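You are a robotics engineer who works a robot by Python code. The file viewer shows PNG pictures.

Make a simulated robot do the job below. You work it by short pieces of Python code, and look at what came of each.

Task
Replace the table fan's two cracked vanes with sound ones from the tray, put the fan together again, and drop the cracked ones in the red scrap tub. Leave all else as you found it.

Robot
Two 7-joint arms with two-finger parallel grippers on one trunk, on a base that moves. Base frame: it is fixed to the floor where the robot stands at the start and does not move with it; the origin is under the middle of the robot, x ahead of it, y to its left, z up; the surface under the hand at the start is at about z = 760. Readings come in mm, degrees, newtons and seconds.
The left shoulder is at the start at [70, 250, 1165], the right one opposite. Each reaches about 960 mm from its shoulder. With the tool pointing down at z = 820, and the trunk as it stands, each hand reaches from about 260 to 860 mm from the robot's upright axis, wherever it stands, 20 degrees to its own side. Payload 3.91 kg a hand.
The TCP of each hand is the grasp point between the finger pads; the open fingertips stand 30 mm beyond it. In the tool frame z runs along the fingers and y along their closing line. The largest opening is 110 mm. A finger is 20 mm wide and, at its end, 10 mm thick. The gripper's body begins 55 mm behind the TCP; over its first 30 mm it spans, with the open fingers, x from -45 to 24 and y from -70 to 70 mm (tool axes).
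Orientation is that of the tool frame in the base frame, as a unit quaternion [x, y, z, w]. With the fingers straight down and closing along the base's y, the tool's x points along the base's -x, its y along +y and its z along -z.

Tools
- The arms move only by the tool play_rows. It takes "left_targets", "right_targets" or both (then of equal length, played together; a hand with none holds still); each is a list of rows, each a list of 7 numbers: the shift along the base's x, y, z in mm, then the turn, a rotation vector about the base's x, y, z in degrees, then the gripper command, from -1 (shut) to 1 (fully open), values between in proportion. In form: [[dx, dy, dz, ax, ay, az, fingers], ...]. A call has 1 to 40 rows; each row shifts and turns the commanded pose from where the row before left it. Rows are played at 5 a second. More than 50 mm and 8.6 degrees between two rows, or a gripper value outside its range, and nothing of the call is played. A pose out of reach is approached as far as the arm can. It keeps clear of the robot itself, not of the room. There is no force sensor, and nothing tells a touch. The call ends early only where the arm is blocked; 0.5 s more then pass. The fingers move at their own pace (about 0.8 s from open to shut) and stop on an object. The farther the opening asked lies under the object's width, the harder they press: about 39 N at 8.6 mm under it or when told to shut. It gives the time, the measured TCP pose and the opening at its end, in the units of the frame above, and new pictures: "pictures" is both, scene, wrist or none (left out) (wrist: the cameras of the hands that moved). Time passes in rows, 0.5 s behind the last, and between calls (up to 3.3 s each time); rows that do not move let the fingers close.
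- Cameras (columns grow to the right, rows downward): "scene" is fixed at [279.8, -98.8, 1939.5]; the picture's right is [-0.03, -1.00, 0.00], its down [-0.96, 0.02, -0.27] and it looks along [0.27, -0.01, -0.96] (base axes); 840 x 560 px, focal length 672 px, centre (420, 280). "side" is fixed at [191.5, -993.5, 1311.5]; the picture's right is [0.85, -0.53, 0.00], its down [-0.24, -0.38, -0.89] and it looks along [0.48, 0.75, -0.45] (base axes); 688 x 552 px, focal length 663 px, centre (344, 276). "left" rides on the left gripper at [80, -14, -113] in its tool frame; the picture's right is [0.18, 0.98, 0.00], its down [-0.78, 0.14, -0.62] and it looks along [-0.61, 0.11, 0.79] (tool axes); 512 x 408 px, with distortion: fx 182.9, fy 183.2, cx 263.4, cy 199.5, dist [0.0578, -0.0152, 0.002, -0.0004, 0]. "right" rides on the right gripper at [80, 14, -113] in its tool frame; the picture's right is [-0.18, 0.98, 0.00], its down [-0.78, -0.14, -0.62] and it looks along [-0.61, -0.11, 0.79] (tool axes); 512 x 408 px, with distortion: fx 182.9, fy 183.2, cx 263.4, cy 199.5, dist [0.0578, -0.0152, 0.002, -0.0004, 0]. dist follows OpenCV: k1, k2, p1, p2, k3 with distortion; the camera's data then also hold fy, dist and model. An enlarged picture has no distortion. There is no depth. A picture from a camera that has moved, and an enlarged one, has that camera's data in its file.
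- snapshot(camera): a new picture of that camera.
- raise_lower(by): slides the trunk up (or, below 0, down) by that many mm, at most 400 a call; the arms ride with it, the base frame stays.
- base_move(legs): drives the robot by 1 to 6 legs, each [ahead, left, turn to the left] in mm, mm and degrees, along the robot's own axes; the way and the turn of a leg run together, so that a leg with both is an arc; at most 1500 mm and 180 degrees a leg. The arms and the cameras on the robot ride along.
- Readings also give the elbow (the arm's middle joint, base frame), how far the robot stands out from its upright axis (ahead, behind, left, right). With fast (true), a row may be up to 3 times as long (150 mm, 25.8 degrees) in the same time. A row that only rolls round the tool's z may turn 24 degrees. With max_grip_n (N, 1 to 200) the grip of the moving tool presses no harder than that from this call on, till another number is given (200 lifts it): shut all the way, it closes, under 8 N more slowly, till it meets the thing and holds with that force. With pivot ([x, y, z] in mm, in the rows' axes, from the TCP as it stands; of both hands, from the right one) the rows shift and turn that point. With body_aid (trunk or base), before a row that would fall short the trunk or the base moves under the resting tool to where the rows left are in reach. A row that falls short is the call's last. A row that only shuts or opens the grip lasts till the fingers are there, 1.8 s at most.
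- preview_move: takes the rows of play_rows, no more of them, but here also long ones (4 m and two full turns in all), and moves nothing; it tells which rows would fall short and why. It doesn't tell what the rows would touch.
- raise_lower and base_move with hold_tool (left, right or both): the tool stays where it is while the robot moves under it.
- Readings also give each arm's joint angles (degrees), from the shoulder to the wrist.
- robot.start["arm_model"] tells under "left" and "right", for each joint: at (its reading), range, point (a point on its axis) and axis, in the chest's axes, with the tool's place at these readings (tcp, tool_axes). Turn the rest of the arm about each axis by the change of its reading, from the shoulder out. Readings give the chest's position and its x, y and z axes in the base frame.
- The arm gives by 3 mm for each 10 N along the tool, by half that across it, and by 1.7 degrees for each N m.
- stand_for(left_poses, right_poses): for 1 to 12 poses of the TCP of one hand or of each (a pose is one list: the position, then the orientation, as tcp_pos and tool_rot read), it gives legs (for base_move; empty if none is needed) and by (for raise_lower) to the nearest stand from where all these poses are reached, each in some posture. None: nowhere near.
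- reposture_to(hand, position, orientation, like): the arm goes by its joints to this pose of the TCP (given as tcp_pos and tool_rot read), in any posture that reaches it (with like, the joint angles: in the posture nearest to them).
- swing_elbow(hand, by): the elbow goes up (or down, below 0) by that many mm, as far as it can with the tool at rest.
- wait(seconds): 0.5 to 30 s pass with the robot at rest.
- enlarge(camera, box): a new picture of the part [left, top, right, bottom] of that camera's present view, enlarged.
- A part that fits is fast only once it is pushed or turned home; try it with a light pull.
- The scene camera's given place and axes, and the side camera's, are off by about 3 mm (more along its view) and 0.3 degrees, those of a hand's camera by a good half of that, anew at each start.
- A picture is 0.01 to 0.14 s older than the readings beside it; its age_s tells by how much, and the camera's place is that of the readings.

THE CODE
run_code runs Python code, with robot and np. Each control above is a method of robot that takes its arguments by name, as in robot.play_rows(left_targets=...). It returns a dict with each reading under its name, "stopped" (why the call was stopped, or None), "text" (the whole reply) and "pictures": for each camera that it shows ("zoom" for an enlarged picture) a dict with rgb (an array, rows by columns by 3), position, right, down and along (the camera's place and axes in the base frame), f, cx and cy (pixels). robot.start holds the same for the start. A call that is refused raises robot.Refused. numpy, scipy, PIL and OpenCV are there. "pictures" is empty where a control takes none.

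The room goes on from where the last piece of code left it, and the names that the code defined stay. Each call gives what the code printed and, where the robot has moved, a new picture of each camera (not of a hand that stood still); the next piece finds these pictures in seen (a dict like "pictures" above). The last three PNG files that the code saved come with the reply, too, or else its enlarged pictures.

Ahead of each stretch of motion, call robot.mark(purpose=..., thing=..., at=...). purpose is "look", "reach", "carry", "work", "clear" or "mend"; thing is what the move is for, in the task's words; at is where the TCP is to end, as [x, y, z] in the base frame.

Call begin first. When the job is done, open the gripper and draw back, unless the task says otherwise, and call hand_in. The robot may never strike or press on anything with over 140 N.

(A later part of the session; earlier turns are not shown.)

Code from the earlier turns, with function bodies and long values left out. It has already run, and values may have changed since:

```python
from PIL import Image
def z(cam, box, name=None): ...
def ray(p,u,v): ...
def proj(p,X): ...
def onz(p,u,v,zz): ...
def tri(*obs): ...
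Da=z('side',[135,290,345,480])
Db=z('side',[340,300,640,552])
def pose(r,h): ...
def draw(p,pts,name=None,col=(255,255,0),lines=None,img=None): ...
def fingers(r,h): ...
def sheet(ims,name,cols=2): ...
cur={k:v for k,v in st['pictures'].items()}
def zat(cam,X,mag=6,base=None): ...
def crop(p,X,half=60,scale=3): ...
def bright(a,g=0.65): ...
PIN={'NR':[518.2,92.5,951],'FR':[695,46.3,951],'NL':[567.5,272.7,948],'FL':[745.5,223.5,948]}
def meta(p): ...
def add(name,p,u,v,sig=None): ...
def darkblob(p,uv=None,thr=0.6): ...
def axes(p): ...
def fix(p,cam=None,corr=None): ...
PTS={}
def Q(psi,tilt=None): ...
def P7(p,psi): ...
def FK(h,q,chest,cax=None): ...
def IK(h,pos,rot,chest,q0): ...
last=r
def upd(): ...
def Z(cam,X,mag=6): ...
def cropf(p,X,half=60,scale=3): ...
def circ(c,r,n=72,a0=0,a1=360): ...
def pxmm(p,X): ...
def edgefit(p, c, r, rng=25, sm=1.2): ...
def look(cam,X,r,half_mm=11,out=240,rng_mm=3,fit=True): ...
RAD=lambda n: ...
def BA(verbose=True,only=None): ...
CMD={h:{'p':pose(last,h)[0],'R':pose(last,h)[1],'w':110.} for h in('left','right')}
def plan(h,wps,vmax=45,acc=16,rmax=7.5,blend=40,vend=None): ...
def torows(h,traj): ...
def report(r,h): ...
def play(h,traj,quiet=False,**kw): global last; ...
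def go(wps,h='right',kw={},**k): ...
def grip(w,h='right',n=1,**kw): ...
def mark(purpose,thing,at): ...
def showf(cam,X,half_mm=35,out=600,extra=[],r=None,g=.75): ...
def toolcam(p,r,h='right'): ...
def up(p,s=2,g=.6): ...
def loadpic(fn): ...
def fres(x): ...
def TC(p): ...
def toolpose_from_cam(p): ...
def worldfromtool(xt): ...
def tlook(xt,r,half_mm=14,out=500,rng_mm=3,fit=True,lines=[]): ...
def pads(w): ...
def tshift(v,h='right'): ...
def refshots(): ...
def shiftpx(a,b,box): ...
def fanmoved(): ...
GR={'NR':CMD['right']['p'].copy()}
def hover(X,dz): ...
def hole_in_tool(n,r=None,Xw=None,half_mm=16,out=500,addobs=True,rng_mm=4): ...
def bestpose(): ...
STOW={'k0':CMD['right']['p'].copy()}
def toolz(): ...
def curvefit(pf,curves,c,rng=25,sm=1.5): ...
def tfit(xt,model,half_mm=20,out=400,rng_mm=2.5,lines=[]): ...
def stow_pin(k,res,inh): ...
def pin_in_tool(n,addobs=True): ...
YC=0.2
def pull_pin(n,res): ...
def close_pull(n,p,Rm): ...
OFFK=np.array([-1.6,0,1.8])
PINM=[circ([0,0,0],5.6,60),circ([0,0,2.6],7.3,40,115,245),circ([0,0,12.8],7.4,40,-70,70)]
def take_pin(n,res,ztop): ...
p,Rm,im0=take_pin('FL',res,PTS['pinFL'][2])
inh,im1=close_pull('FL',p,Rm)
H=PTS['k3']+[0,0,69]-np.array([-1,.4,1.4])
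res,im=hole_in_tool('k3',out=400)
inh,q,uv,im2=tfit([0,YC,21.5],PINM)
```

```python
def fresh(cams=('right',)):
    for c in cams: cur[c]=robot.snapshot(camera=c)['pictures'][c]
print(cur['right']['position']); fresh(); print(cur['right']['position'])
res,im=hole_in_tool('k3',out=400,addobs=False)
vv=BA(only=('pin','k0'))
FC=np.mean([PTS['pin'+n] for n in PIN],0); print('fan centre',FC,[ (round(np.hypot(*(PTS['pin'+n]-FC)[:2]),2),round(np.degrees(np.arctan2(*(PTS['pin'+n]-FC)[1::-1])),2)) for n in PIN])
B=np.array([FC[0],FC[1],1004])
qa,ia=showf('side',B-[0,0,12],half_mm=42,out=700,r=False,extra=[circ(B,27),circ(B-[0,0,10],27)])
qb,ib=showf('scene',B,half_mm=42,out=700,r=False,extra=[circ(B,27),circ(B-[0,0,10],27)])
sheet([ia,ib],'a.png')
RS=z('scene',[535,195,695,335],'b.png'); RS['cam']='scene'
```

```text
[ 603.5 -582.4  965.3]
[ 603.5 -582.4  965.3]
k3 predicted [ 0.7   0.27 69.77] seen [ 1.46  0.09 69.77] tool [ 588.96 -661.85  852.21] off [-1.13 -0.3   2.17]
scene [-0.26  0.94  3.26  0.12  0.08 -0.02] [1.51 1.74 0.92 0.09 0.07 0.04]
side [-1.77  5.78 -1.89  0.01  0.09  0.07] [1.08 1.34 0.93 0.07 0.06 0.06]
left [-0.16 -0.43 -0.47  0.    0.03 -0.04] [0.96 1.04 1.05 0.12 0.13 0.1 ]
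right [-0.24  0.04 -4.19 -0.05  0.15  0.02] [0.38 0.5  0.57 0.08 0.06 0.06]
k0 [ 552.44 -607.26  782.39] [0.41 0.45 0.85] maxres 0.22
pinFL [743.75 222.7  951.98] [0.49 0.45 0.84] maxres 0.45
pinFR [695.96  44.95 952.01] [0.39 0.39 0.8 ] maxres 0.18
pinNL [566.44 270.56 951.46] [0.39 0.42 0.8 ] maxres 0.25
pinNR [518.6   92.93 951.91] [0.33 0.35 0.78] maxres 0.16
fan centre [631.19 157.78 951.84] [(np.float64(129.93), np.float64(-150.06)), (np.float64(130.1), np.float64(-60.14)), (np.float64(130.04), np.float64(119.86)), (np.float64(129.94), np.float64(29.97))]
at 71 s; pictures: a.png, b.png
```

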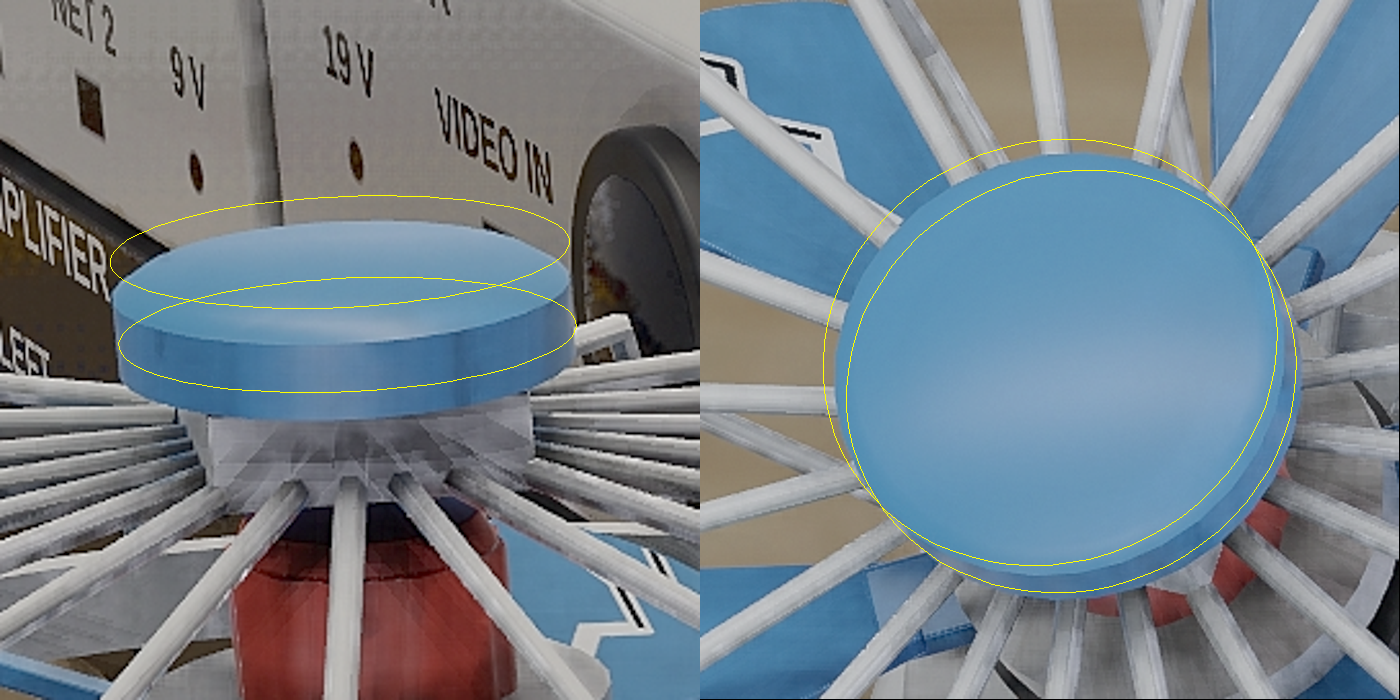

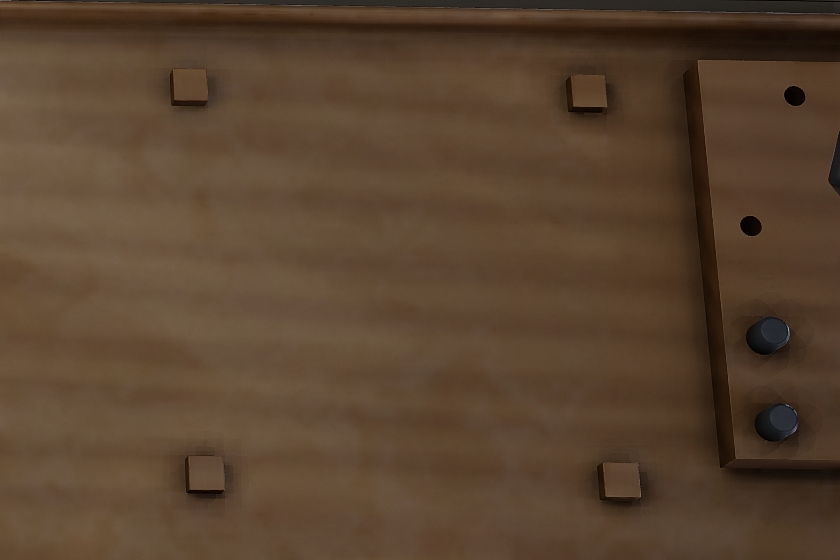

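```python
Rf=fix(RS); rests=[onz(Rf,u,v,771.3) for u,v in[(190,83),(589,90),(207,470),(622,478)]]
print('z check',tri((Rf,207,470),(fix(Da,'side'),550,283)),tri((Rf,622,478),(fix(Db,'side'),116,377)),tri((Rf,589,90),(fix(Db,'side'),385,261)))
RC=np.mean(rests,0); print(RC,[(round(np.hypot(*(a-RC)[:2]),1),round(np.degrees(np.arctan2(*(a-RC)[1::-1])),1)) for a in rests])
im1=stow_pin('k3',res,inh)
PTS['badge']=np.array([FC[0],FC[1],999.7])
H=PTS['badge']+[0,0,48]-np.array([-1.3,0.5,1.5])
mark('reach','front guard, by its blue badge',PTS['badge']+[0,0,19.5])
go([(CMD['right']['p']+[0,0,70],None,30),([620,-20,1085],Q(-65),72),(H+[0,0,40],Q(-60),72),(H,)],blend=60)
tp,tR=toolpose_from_cam(cur['right']); xt=tR.inv().apply(PTS['badge']-tp)
BADGEM=[circ([0,0,0],27,140),circ([0,0,9],27,60,-60,60)]
res,q,uv,im=tfit(xt,BADGEM,half_mm=45,out=600,rng_mm=4); print(xt,res); sheet([im1,im],'a.png')
```

```text
z check (array([ 539.71, -358.35,  771.78]), array([0.68, 0.68])) (array([ 531.62, -542.08,  772.04]), array([0.4, 0.4])) (array([ 714.9 , -549.46,  772.66]), array([0.25, 0.25]))
[ 628.01 -454.34  771.3 ] [(np.float64(130.3), np.float64(42.7)), (np.float64(129.8), np.float64(-47.5)), (np.float64(129.7), np.float64(132.5)), (np.float64(130.2), np.float64(-137.4))]
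right t 72.4 cmd [ 590.14 -658.    815.46] err [-0.44 -0.8   2.04] rot [0.16 0.16 0.16] w 13.2 j7 -116.1 stop None
seated [-2.31 -0.08 21.5 ] dz 34.76689516732199
right t 79.1 cmd [ 632.49  157.28 1046.2 ] err [-0.79  1.02  0.4 ] rot [-0.21 -0.14 -0.26] w 72.3 j7 -43.7 stop None
[ 1.19 -1.22 47.77] [-0.99 -0.01 47.77]
at 79 s; pictures: scene, right, side, a.png
```

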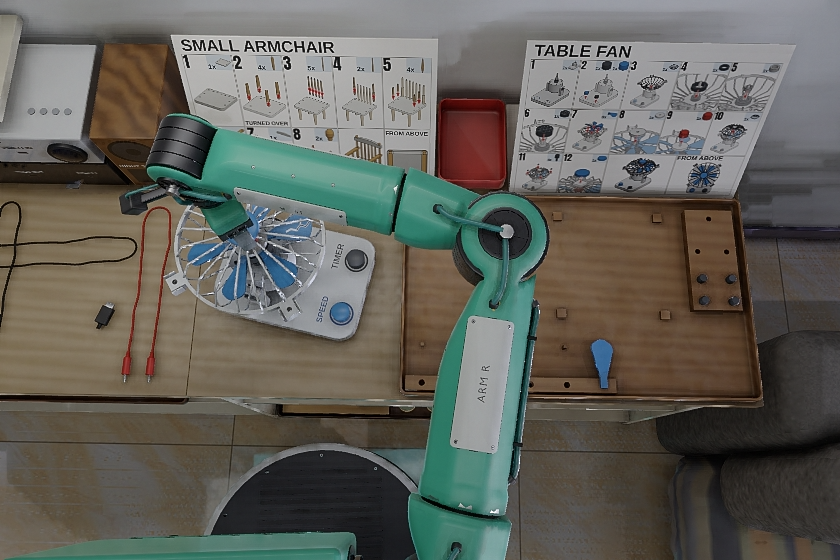

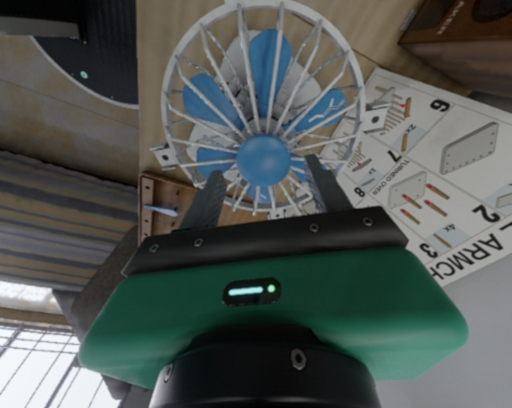

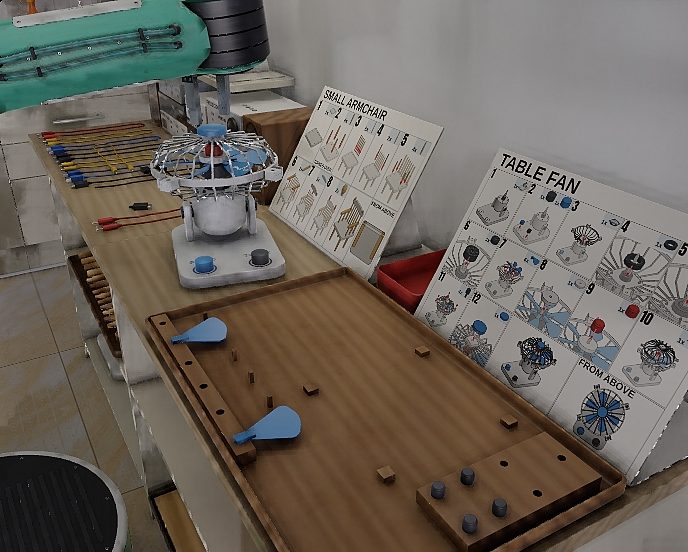

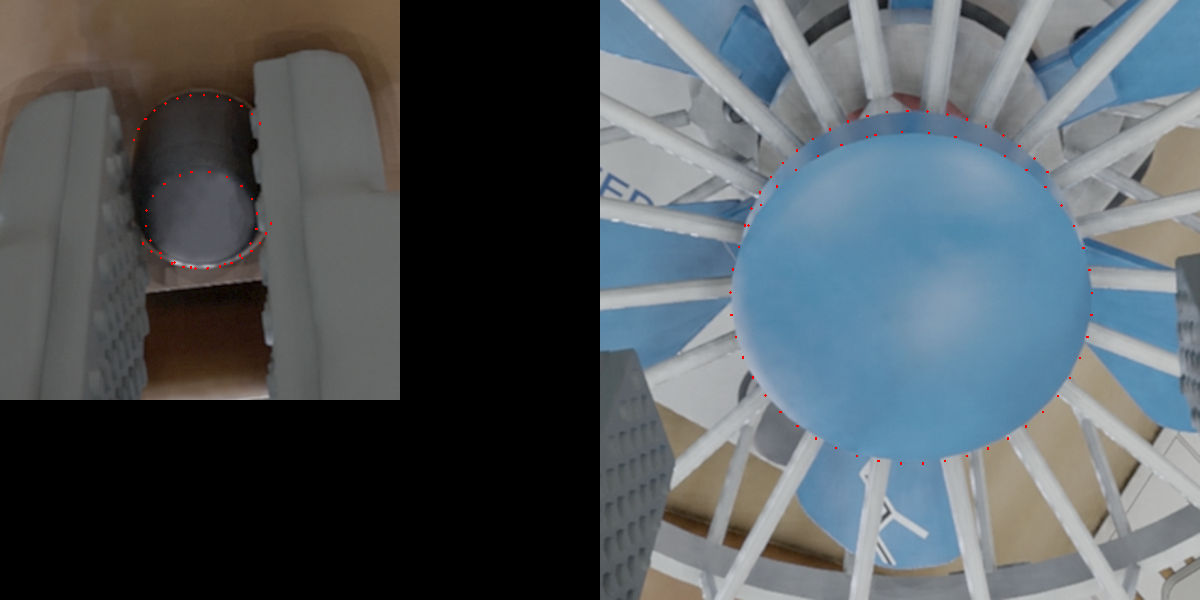

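```python
BADGEM=[circ([0,0,0],26.7,140),circ([0,0,9],26.7,60,-60,60)]
pA=tshift([-0.7,-0.2,27.9])
go([(pA,None,66)],acc=8)
res,q,uv,im0=tfit([0,0,19.5],BADGEM,half_mm=45,out=500,rng_mm=3); print(res,toolz())
p=tshift([res[0]*.7,res[1]-YC,0]); Rm=CMD['right']['R']
mark('work','lift the front guard off',p+[0,0,80])
play('right',[(p,Rm,59),(p,Rm,0),(p,Rm,0),(p,Rm,0)]); GR['guard']=(p.copy(),Rm)
GV0=z('right',[130,100,400,315])
go([(p+[0,0,7],)],acc=1.5); fanmoved()
res,q,uv,im1=tfit([0,0,19.5],BADGEM,half_mm=45,out=500,rng_mm=3); print(res,toolz())
T1=z('side',[145,110,295,230],'b.png'); sheet([im0,im1],'a.png')
```

```text
right t 80.4 cmd [ 632.66  156.58 1018.3 ] err [-0.46  0.12  0.2 ] rot [ 0.14 -0.21 -0.16] w 66.3 j7 -43.5 stop None
[ 0.48  0.72 19.5 ] 1018.7002813929116
right t 81.8 cmd [ 632.95  157.13 1018.3 ] err [-0.35 -0.03  0.2 ] rot [ 0.1  -0.06 -0.16] w 52.4 j7 -43.6 stop None
right t 82.9 cmd [ 632.95  157.13 1025.3 ] err [0.85 0.37 1.8 ] rot [ 0.    0.   -0.16] w 52.4 j7 -43.7 stop None
fan base shift mm: [(array([-0.05,  0.01]), 0.99), (array([-0.05,  0.02]), 0.99), (array([-0.04,  0.02]), 0.99)]
[ 0.51 -0.11 19.5 ] 1027.0287658738139
at 83 s; pictures: scene, right, side, b.png, a.png
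```

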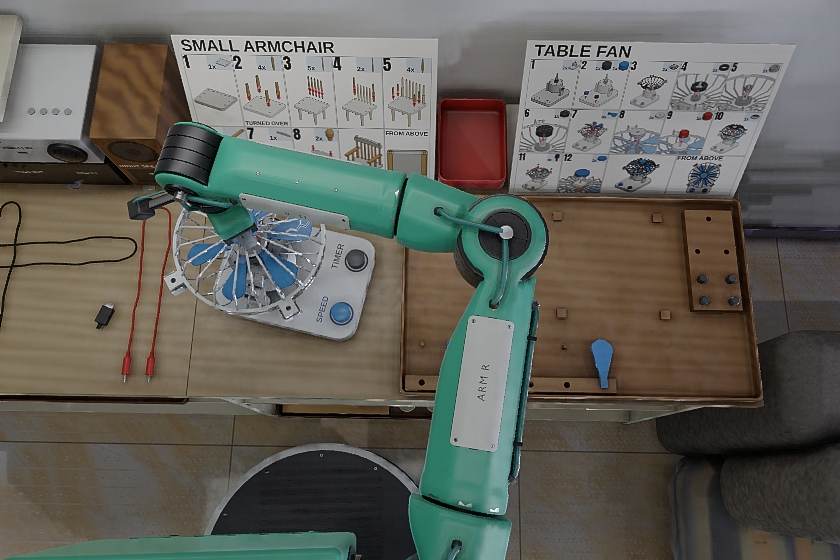

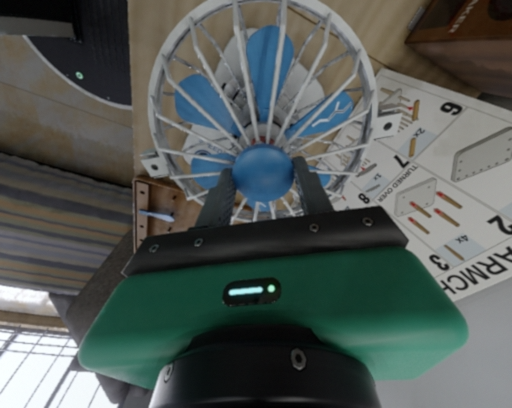

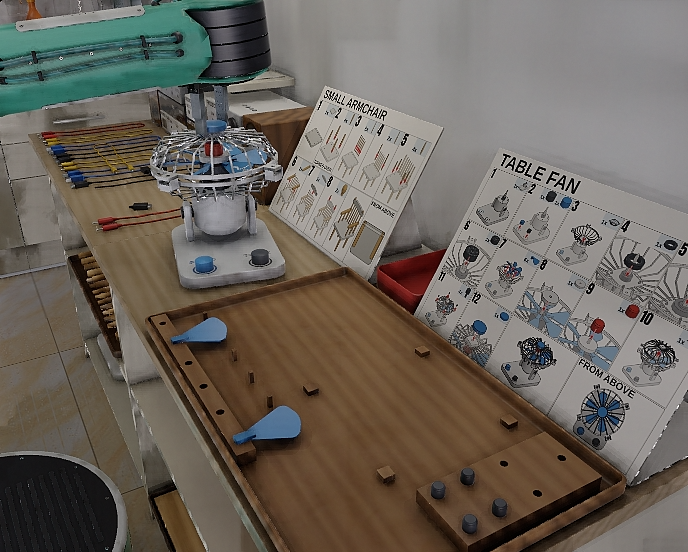

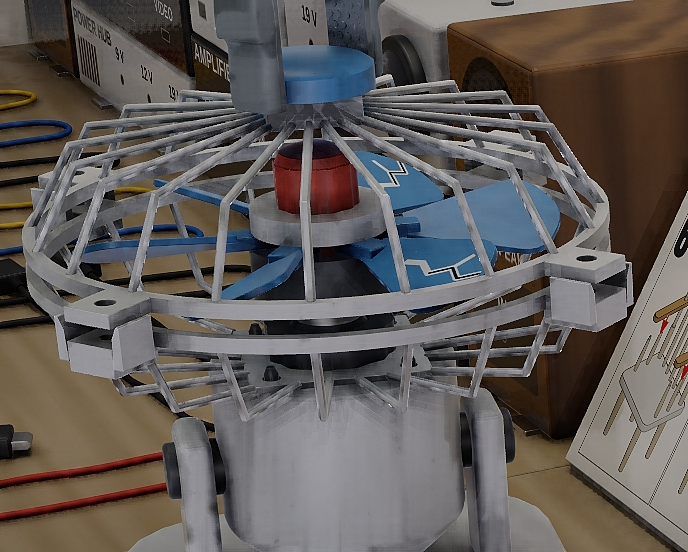

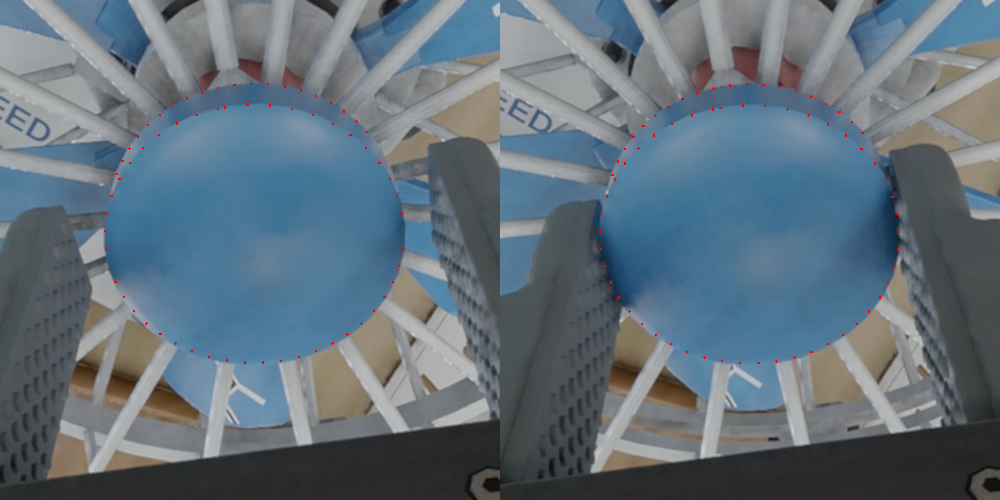

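```python
RC[2]=772.0
H=RC+[0,0,86.1+12]-np.array([-1.0,0.3,1.3])
mark('carry','front guard to its rests in the tray',RC+[0,0,86])
p0=CMD['right']['p'].copy()
go([(p0+[0,0,85],),([628,-130,1095],Q(-90)),(H+[0,0,70],Q(-137.4)),(H,)],blend=45,vmax=36,acc=9,rmax=6)
tp,tR=toolpose_from_cam(cur['right']); print(tp)
ex=[circ(RC+[130*np.cos(a),130*np.sin(a),0],4) for a in np.radians([42.6,132.6,222.6,312.6])]
q=z('side',[280,320,560,544]); q['cam']='side'; draw(fix(q),None,'a.png',lines=ex)
```

```text
right t 89.1 cmd [ 629.01 -454.64  868.8 ] err [-0.81 -0.36  1.6 ] rot [-0.11 -0.04 -0.25] w 52.4 j7 -33.0 stop None
[ 628.94 -454.17  870.89]
at 89 s; pictures: scene, right, side, a.png
```

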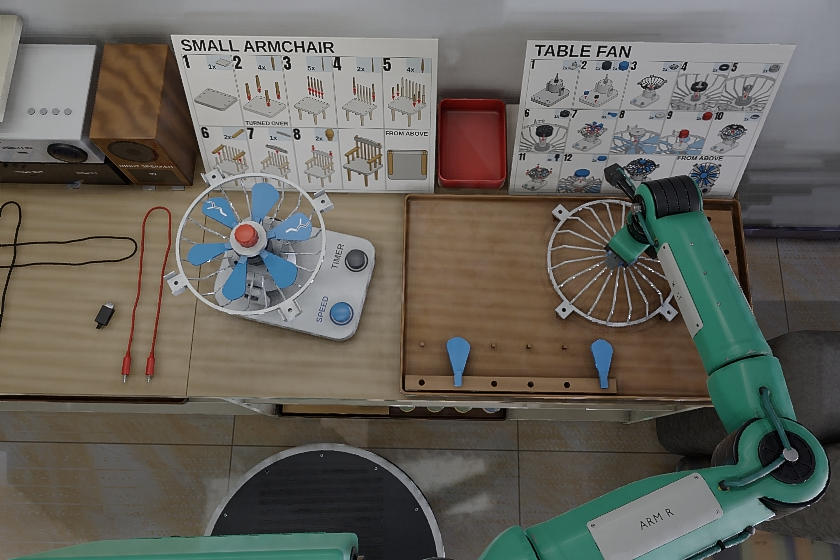

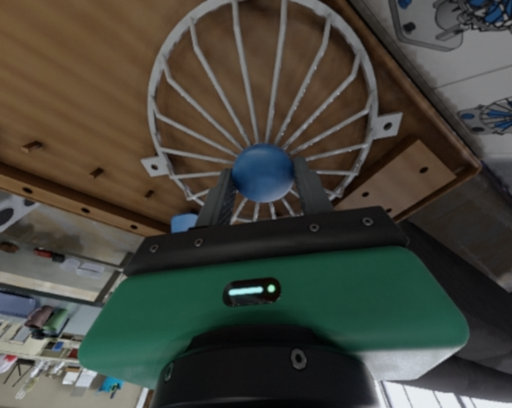

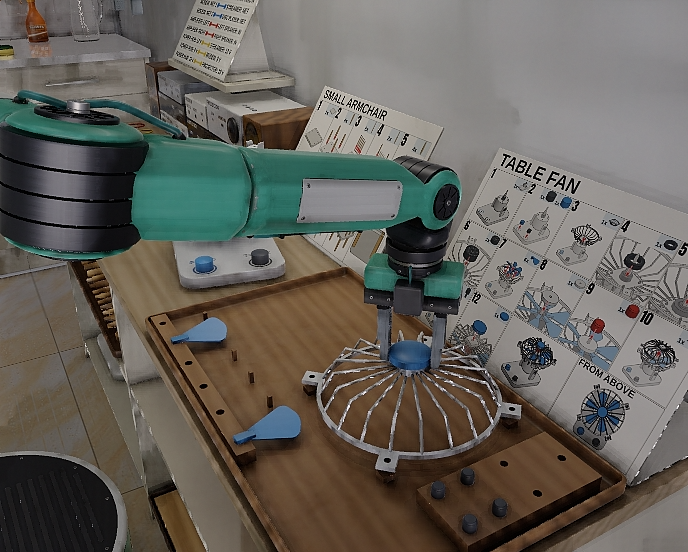

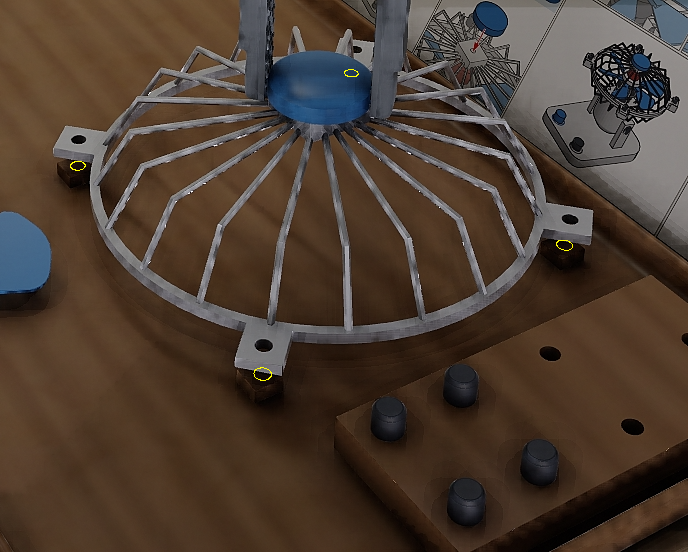

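```python
OS=z('scene',[175,170,325,310]); OS['cam']='scene'
Image.fromarray(bright(OS['rgb'],.8)).save('a.png')
N0=np.array([FC[0],FC[1],974])
qb,ib=showf('scene',N0-[0,0,20],half_mm=55,out=900,r=False,extra=[circ(N0,15),circ(N0-[0,0,24],29)]); ib.save('b.png')
T1['cam']='side'
qc=cropf(T1,N0-[0,0,20],130,3.4); qc['rgb']=bright(qc['rgb'],.8)
draw(fix(qc),None,'c.png',lines=[circ(N0,15),circ(N0-[0,0,24],29)])
```

```text
at 89 s; pictures: a.png, b.png, c.png
```

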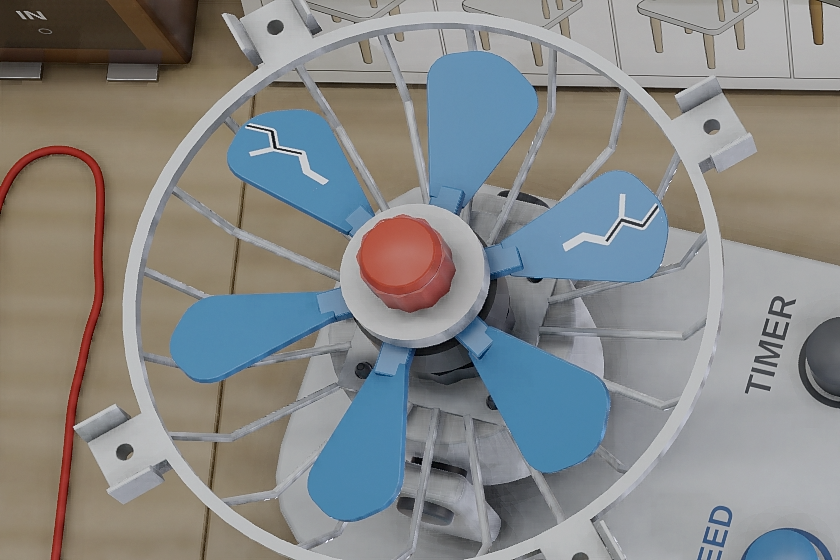

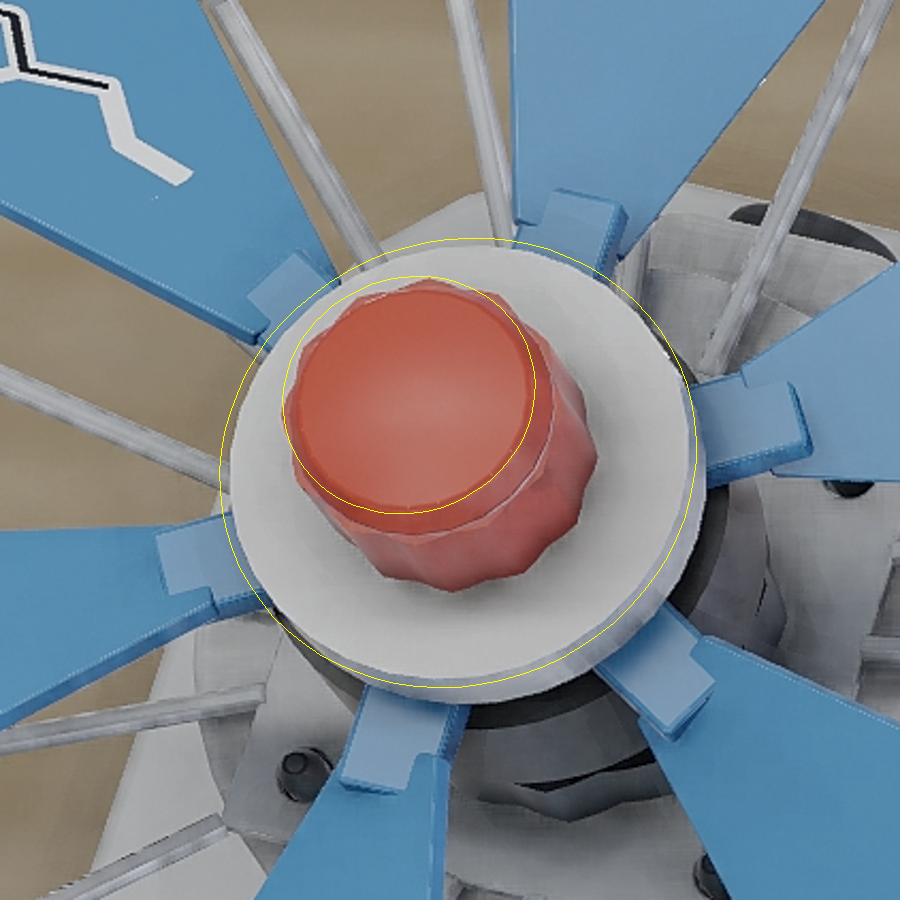

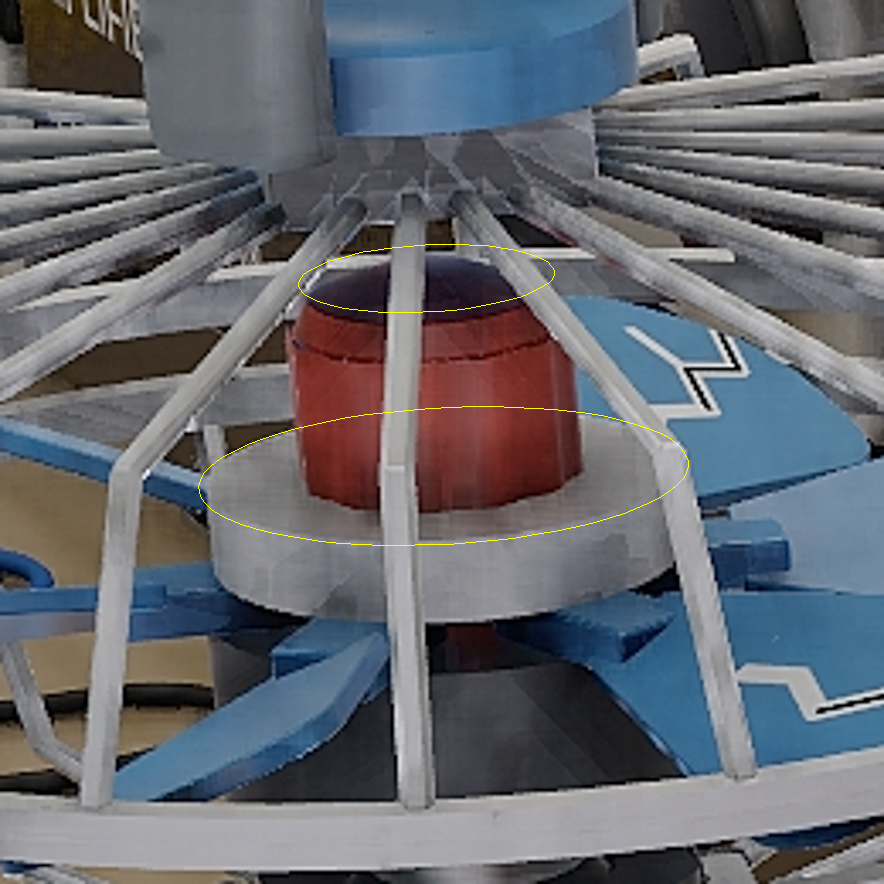

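```python
qf=fix(qb)
for uv in[(428,279),(499,293),(302,348),(283,412),(382,578),(453,592),(524,571),(578,523),(597,458)]:
    zz=968.5 if uv[1]<420 else 950
    d=onz(qf,*uv,zz)-FC; print(np.hypot(d[0],d[1]).round(1),(np.degrees(np.arctan2(d[1],d[0]))%30).round(1),end=' | ')
print()
for uv,nm in[(((554,188),(619,205)),'far'),(((790,382),(806,442)),'right'),(((712,680),(664,726)),'near right'),(((405,790),(340,779)),'near'),(((167,594),(156,535)),'left'),(((248,294),(300,252)),'far left')]:
    a=onz(qf,*uv[0],940.5);b=onz(qf,*uv[1],940.5); d=(a+b)/2-FC; print(nm,np.linalg.norm(a-b).round(1),np.hypot(d[0],d[1]).round(1),np.degrees(np.arctan2(d[1],d[0])).round(1))
go([(CMD['right']['p']-[0,0,12.8],)],acc=3); print(toolz())
res,q,uv,im1=tfit([0,0,19.5],BADGEM,half_mm=45,out=500,rng_mm=3); print(res)
q=z('side',[280,320,560,544],'a.png')
```

```text
16.7 29.5 | 17.1 29.2 | 16.8 0.4 | 16.5 29.4 | 17.1 29.8 | 16.8 0.3 | 16.7 0.9 | 17.1 0.8 | 16.9 29.9 | 
far 8.5 39.7 -17.5
right 8.2 40.1 -77.4
near right 8.1 39.3 -136.7
near 8.1 39.7 163.7
left 7.9 39.4 103.4
far left 8.2 38.9 42.6
right t 90.3 cmd [ 629.01 -454.64  856.  ] err [0.09 0.54 2.8 ] rot [-0.11 -0.04 -0.4 ] w 52.4 j7 -33.1 stop None
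859.2731996441569
[ 0.32 -0.03 19.5 ]
at 90 s; pictures: scene, right, side, a.png
```

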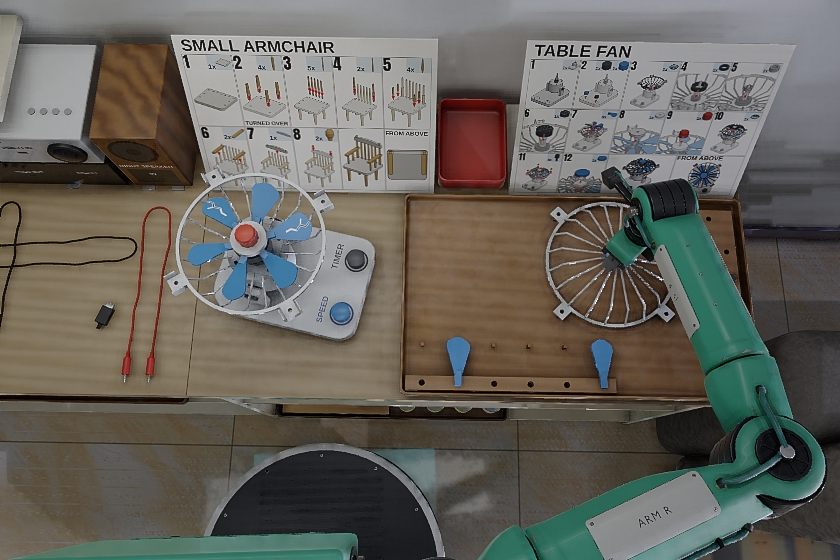

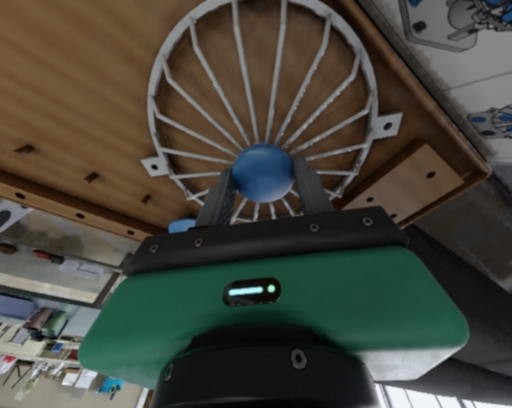

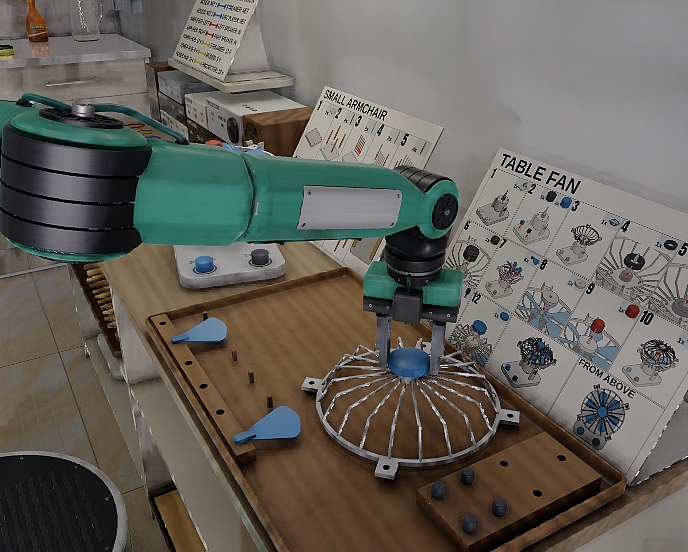

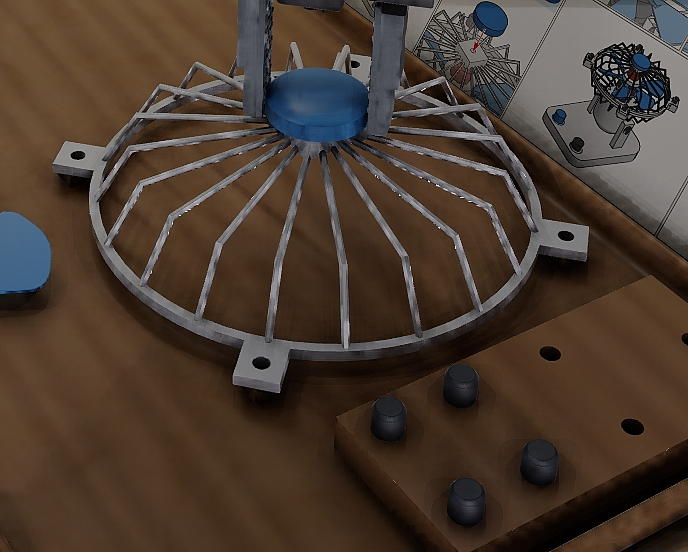

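```python
STOW['guard']=(CMD['right']['p'].copy(),CMD['right']['R'])
mark('clear','front guard on its rests',CMD['right']['p']+[0,0,50]); grip(68,n=2,quiet=True)
PTS['nut']=np.array([FC[0],FC[1],973.0])
H=PTS['nut']+[0,0,50]-np.array([-0.8,0.5,1.0])
wps=[(CMD['right']['p']+[0,0,70],None,68),([628,-60,1060],Q(-220),54),(H+[0,0,35],Q(-255),50),(H,)]
tr=plan('right',wps,blend=60); print(len(tr)); print(robot.preview_move(right_targets=torows('right',tr))['text'])
```

```text
21
every row is in reach
at 91 s; pictures: scene, right, side
```

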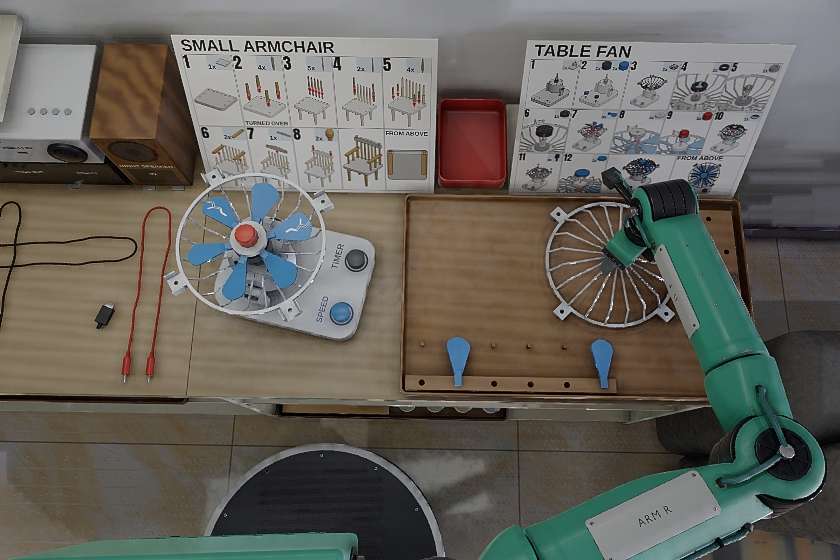

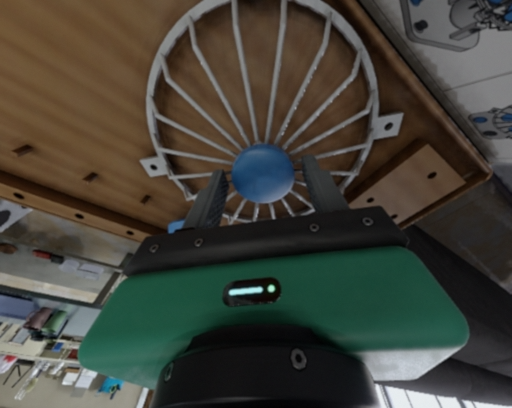

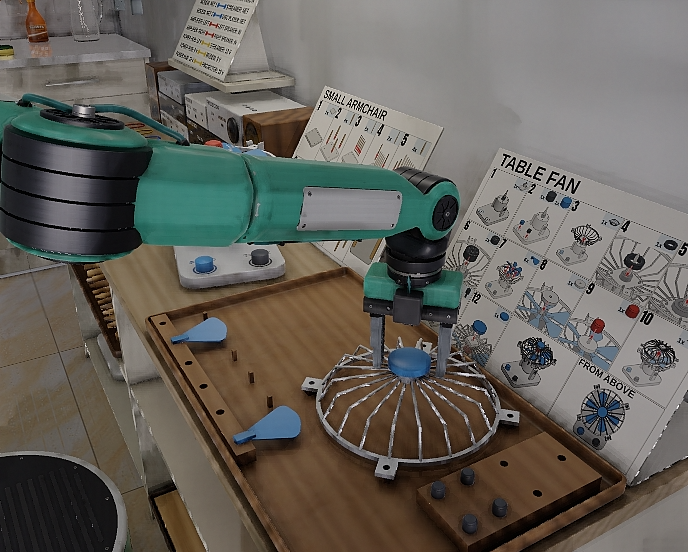

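```python
mark('reach','red nut of the fan',PTS['nut']+[0,0,10])
play('right',tr)
tp,tR=toolpose_from_cam(cur['right']); xt=tR.inv().apply(PTS['nut']-tp)
NUTM=[circ([0,0,0],14.3,100)]
WASHM=[circ([0,0,0],28,120,-150,150)]
res,q,uv,im=tfit(xt,NUTM,half_mm=30,out=600,rng_mm=4); print(xt,res)
res2,q,uv,im2=tfit(xt+[0,0,23],WASHM,half_mm=45,out=600,rng_mm=4); print(res2)
sheet([im,im2],'a.png')
q,im=showf('side',PTS['nut']-[0,0,18],half_mm=50,out=900,r=False,extra=[circ(PTS['nut'],14.3),circ(PTS['nut']-[0,0,23],28),circ(PTS['nut']-[0,0,33],28,a0=150,a1=340)]); im.save('b.png'); NS0=q
```

```text
right t 96.4 cmd [ 631.99  157.28 1022.  ] err [-0.89 -0.88 -0.  ] rot [-0.13  0.39 -0.21] w 50.3 j7 151.1 stop None
[-0.2  -1.37 51.01] [-0.72 -1.13 51.01]
[ 3.   -0.83 74.01]
at 96 s; pictures: scene, right, side, a.png, b.png
```

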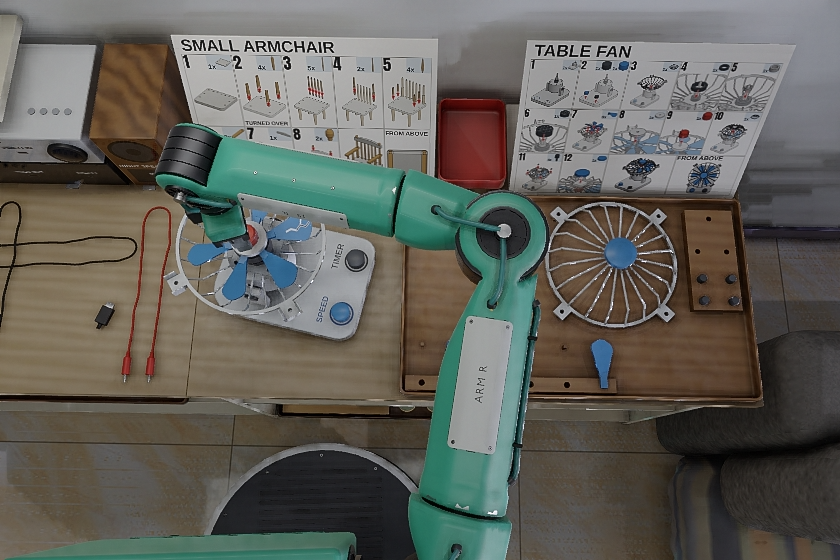

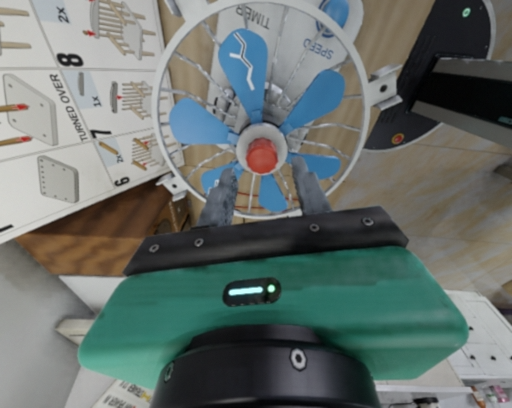

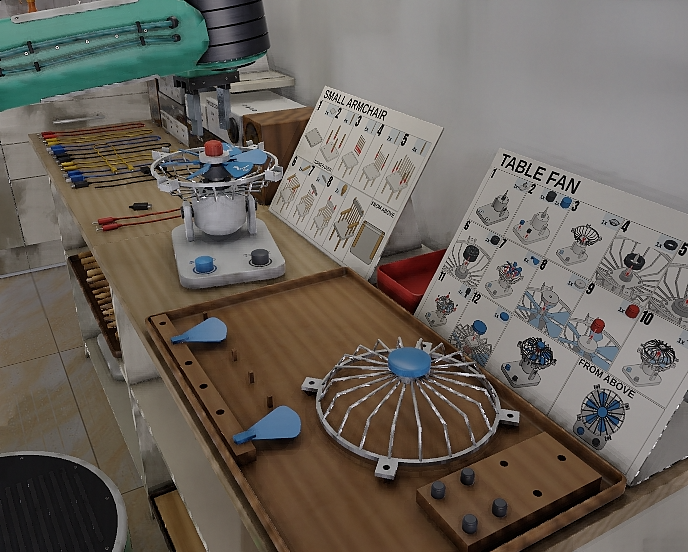

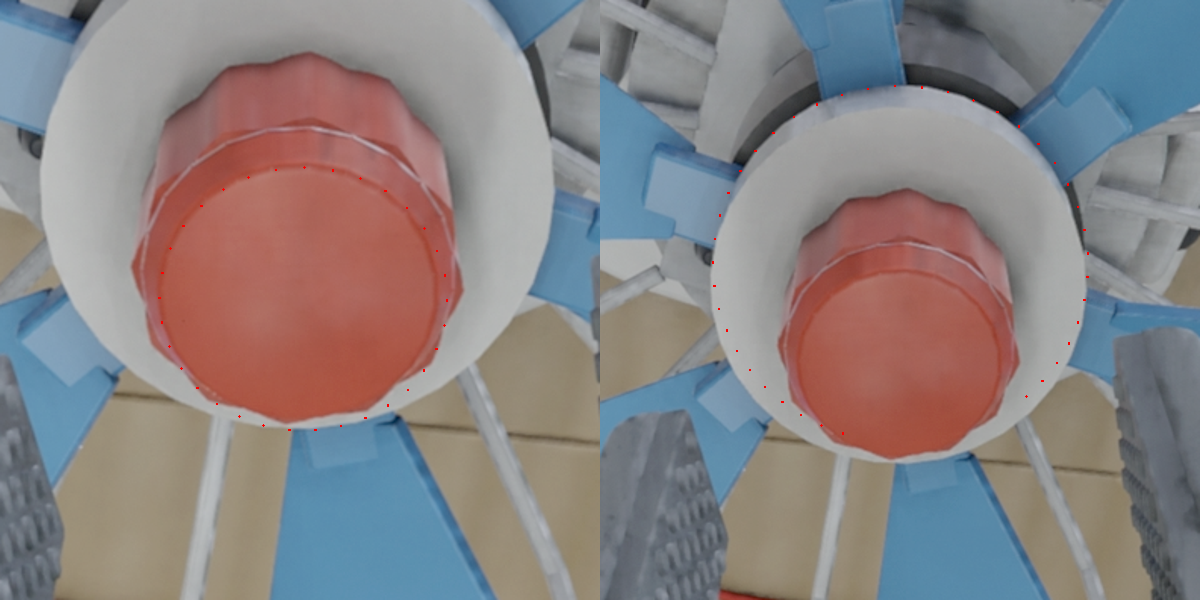

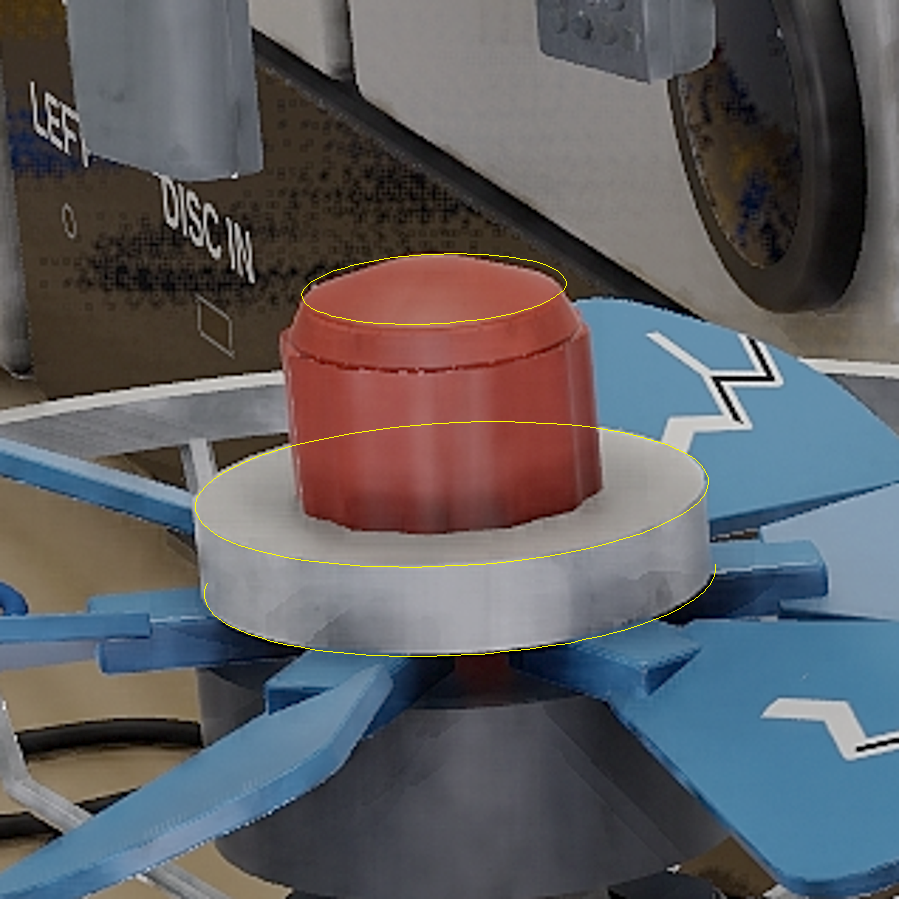

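```python
NUTM=[circ([0,0,0],13.7,70,-100,100),circ([0,0,5],15.9,80,-100,100)]
WASHM=[circ([0,0,0],27.9,140,-150,150),circ([0,0,10],27.9,50,-55,55)]
dz=toolz()-973
res,q,uv,im=tfit([0,-1,dz],NUTM,half_mm=30,out=500,rng_mm=3); res2,q,uv,im2=tfit([0,-1,dz+23],WASHM,half_mm=45,out=500,rng_mm=3); print(dz,res,res2)
e=(res+res2)/2
go([(tshift([e[0],e[1]-YC,dz-30]),),(tshift([e[0],e[1]-YC,dz-10]),None,46)],acc=8,blend=5)
dz=toolz()-973
res,q,uv,im3=tfit([0,0,10],NUTM,half_mm=30,out=500,rng_mm=3); res2,q,uv,im4=tfit([0,0,33],WASHM,half_mm=45,out=500,rng_mm=3); print(dz,res,res2)
sheet([im,im2,im3,im4],'a.png')
```

```text
50.00684300899252 [ 0.34 -1.51 50.01] [ 0.29 -1.62 73.01]
right t 97.8 cmd [633.77 157.44 981.99] err [-1.27 -0.34  1.71] rot [-0.22  0.46 -0.21] w 46.3 j7 151.0 stop None
10.82796366119237 [-0.32  1.34 10.  ] [-0.48  0.96 33.  ]
at 98 s; pictures: scene, right, side, a.png
```

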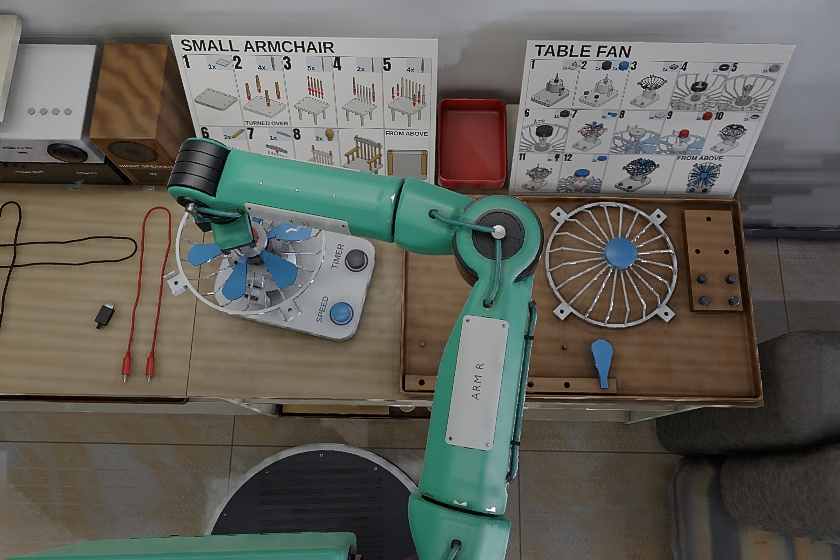

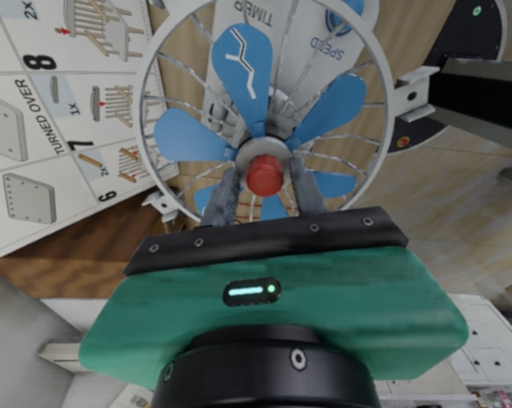

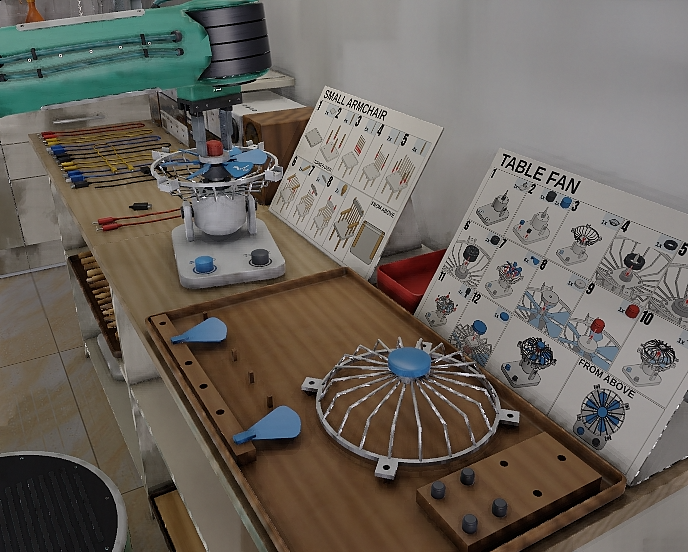

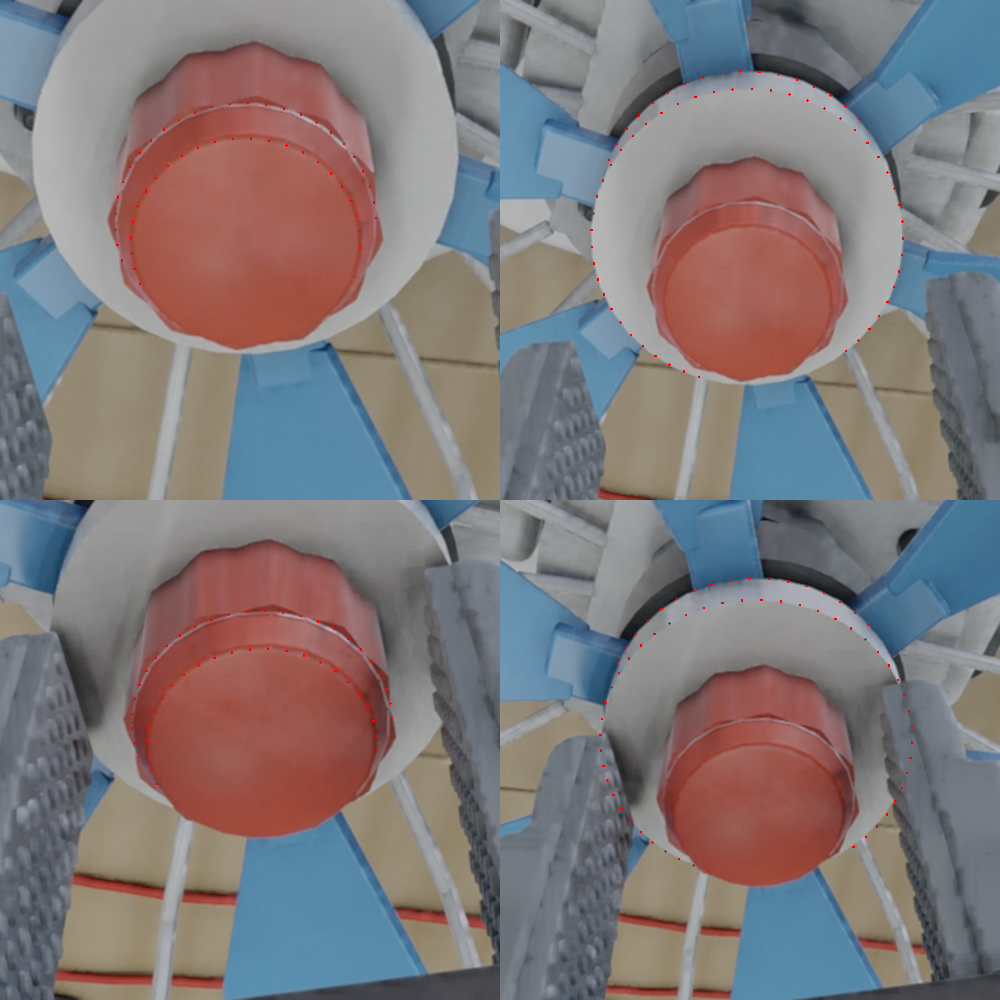

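```python
p=tshift([-0.5,1.0,0]); psi=-255
mark('work','unscrew the red nut',p)
play('right',[(p,Q(psi),39),(p,Q(psi),0),(p,Q(psi),0),(p,Q(psi),0)]); GR['nut']=p.copy()
def sideshot(name=None,X=None,half=50,out=700):
    q,im=showf('side',PTS['nut']-[0,0,18] if X is None else X,half_mm=half,out=out,r=False)
    return q,im
qa,ia=sideshot(); _,_,_,wa=tfit([0,0,10],NUTM,half_mm=45,out=700)
play('right',[(p,Q(psi+d),0) for d in(3,7,11,15)]); psi+=15
fanmoved(); qb,ib=sideshot(); res,_,_,wb=tfit([0,0,10],NUTM,half_mm=45,out=700); print(res,toolz())
sheet([ia,ib,wa,wb],'a.png')
```

```text
right t 98.9 cmd [632.68 157.66 981.99] err [-0.08 -0.06  1.91] rot [-0.18  0.14 -0.21] w 32.7 j7 151.5 stop None
right t 100.2 cmd [632.68 157.66 981.99] err [-0.08 -0.06  2.01] rot [-0.31 -0.08 -0.51] w 32.7 j7 136.8 stop None
fan base shift mm: [(array([-0.06,  0.  ]), 0.99), (array([-0.06,  0.02]), 0.99), (array([-0.03,  0.03]), 0.99)]
[-0.    0.09 10.  ] 984.1605743136903
at 100 s; pictures: scene, right, side, a.png
```

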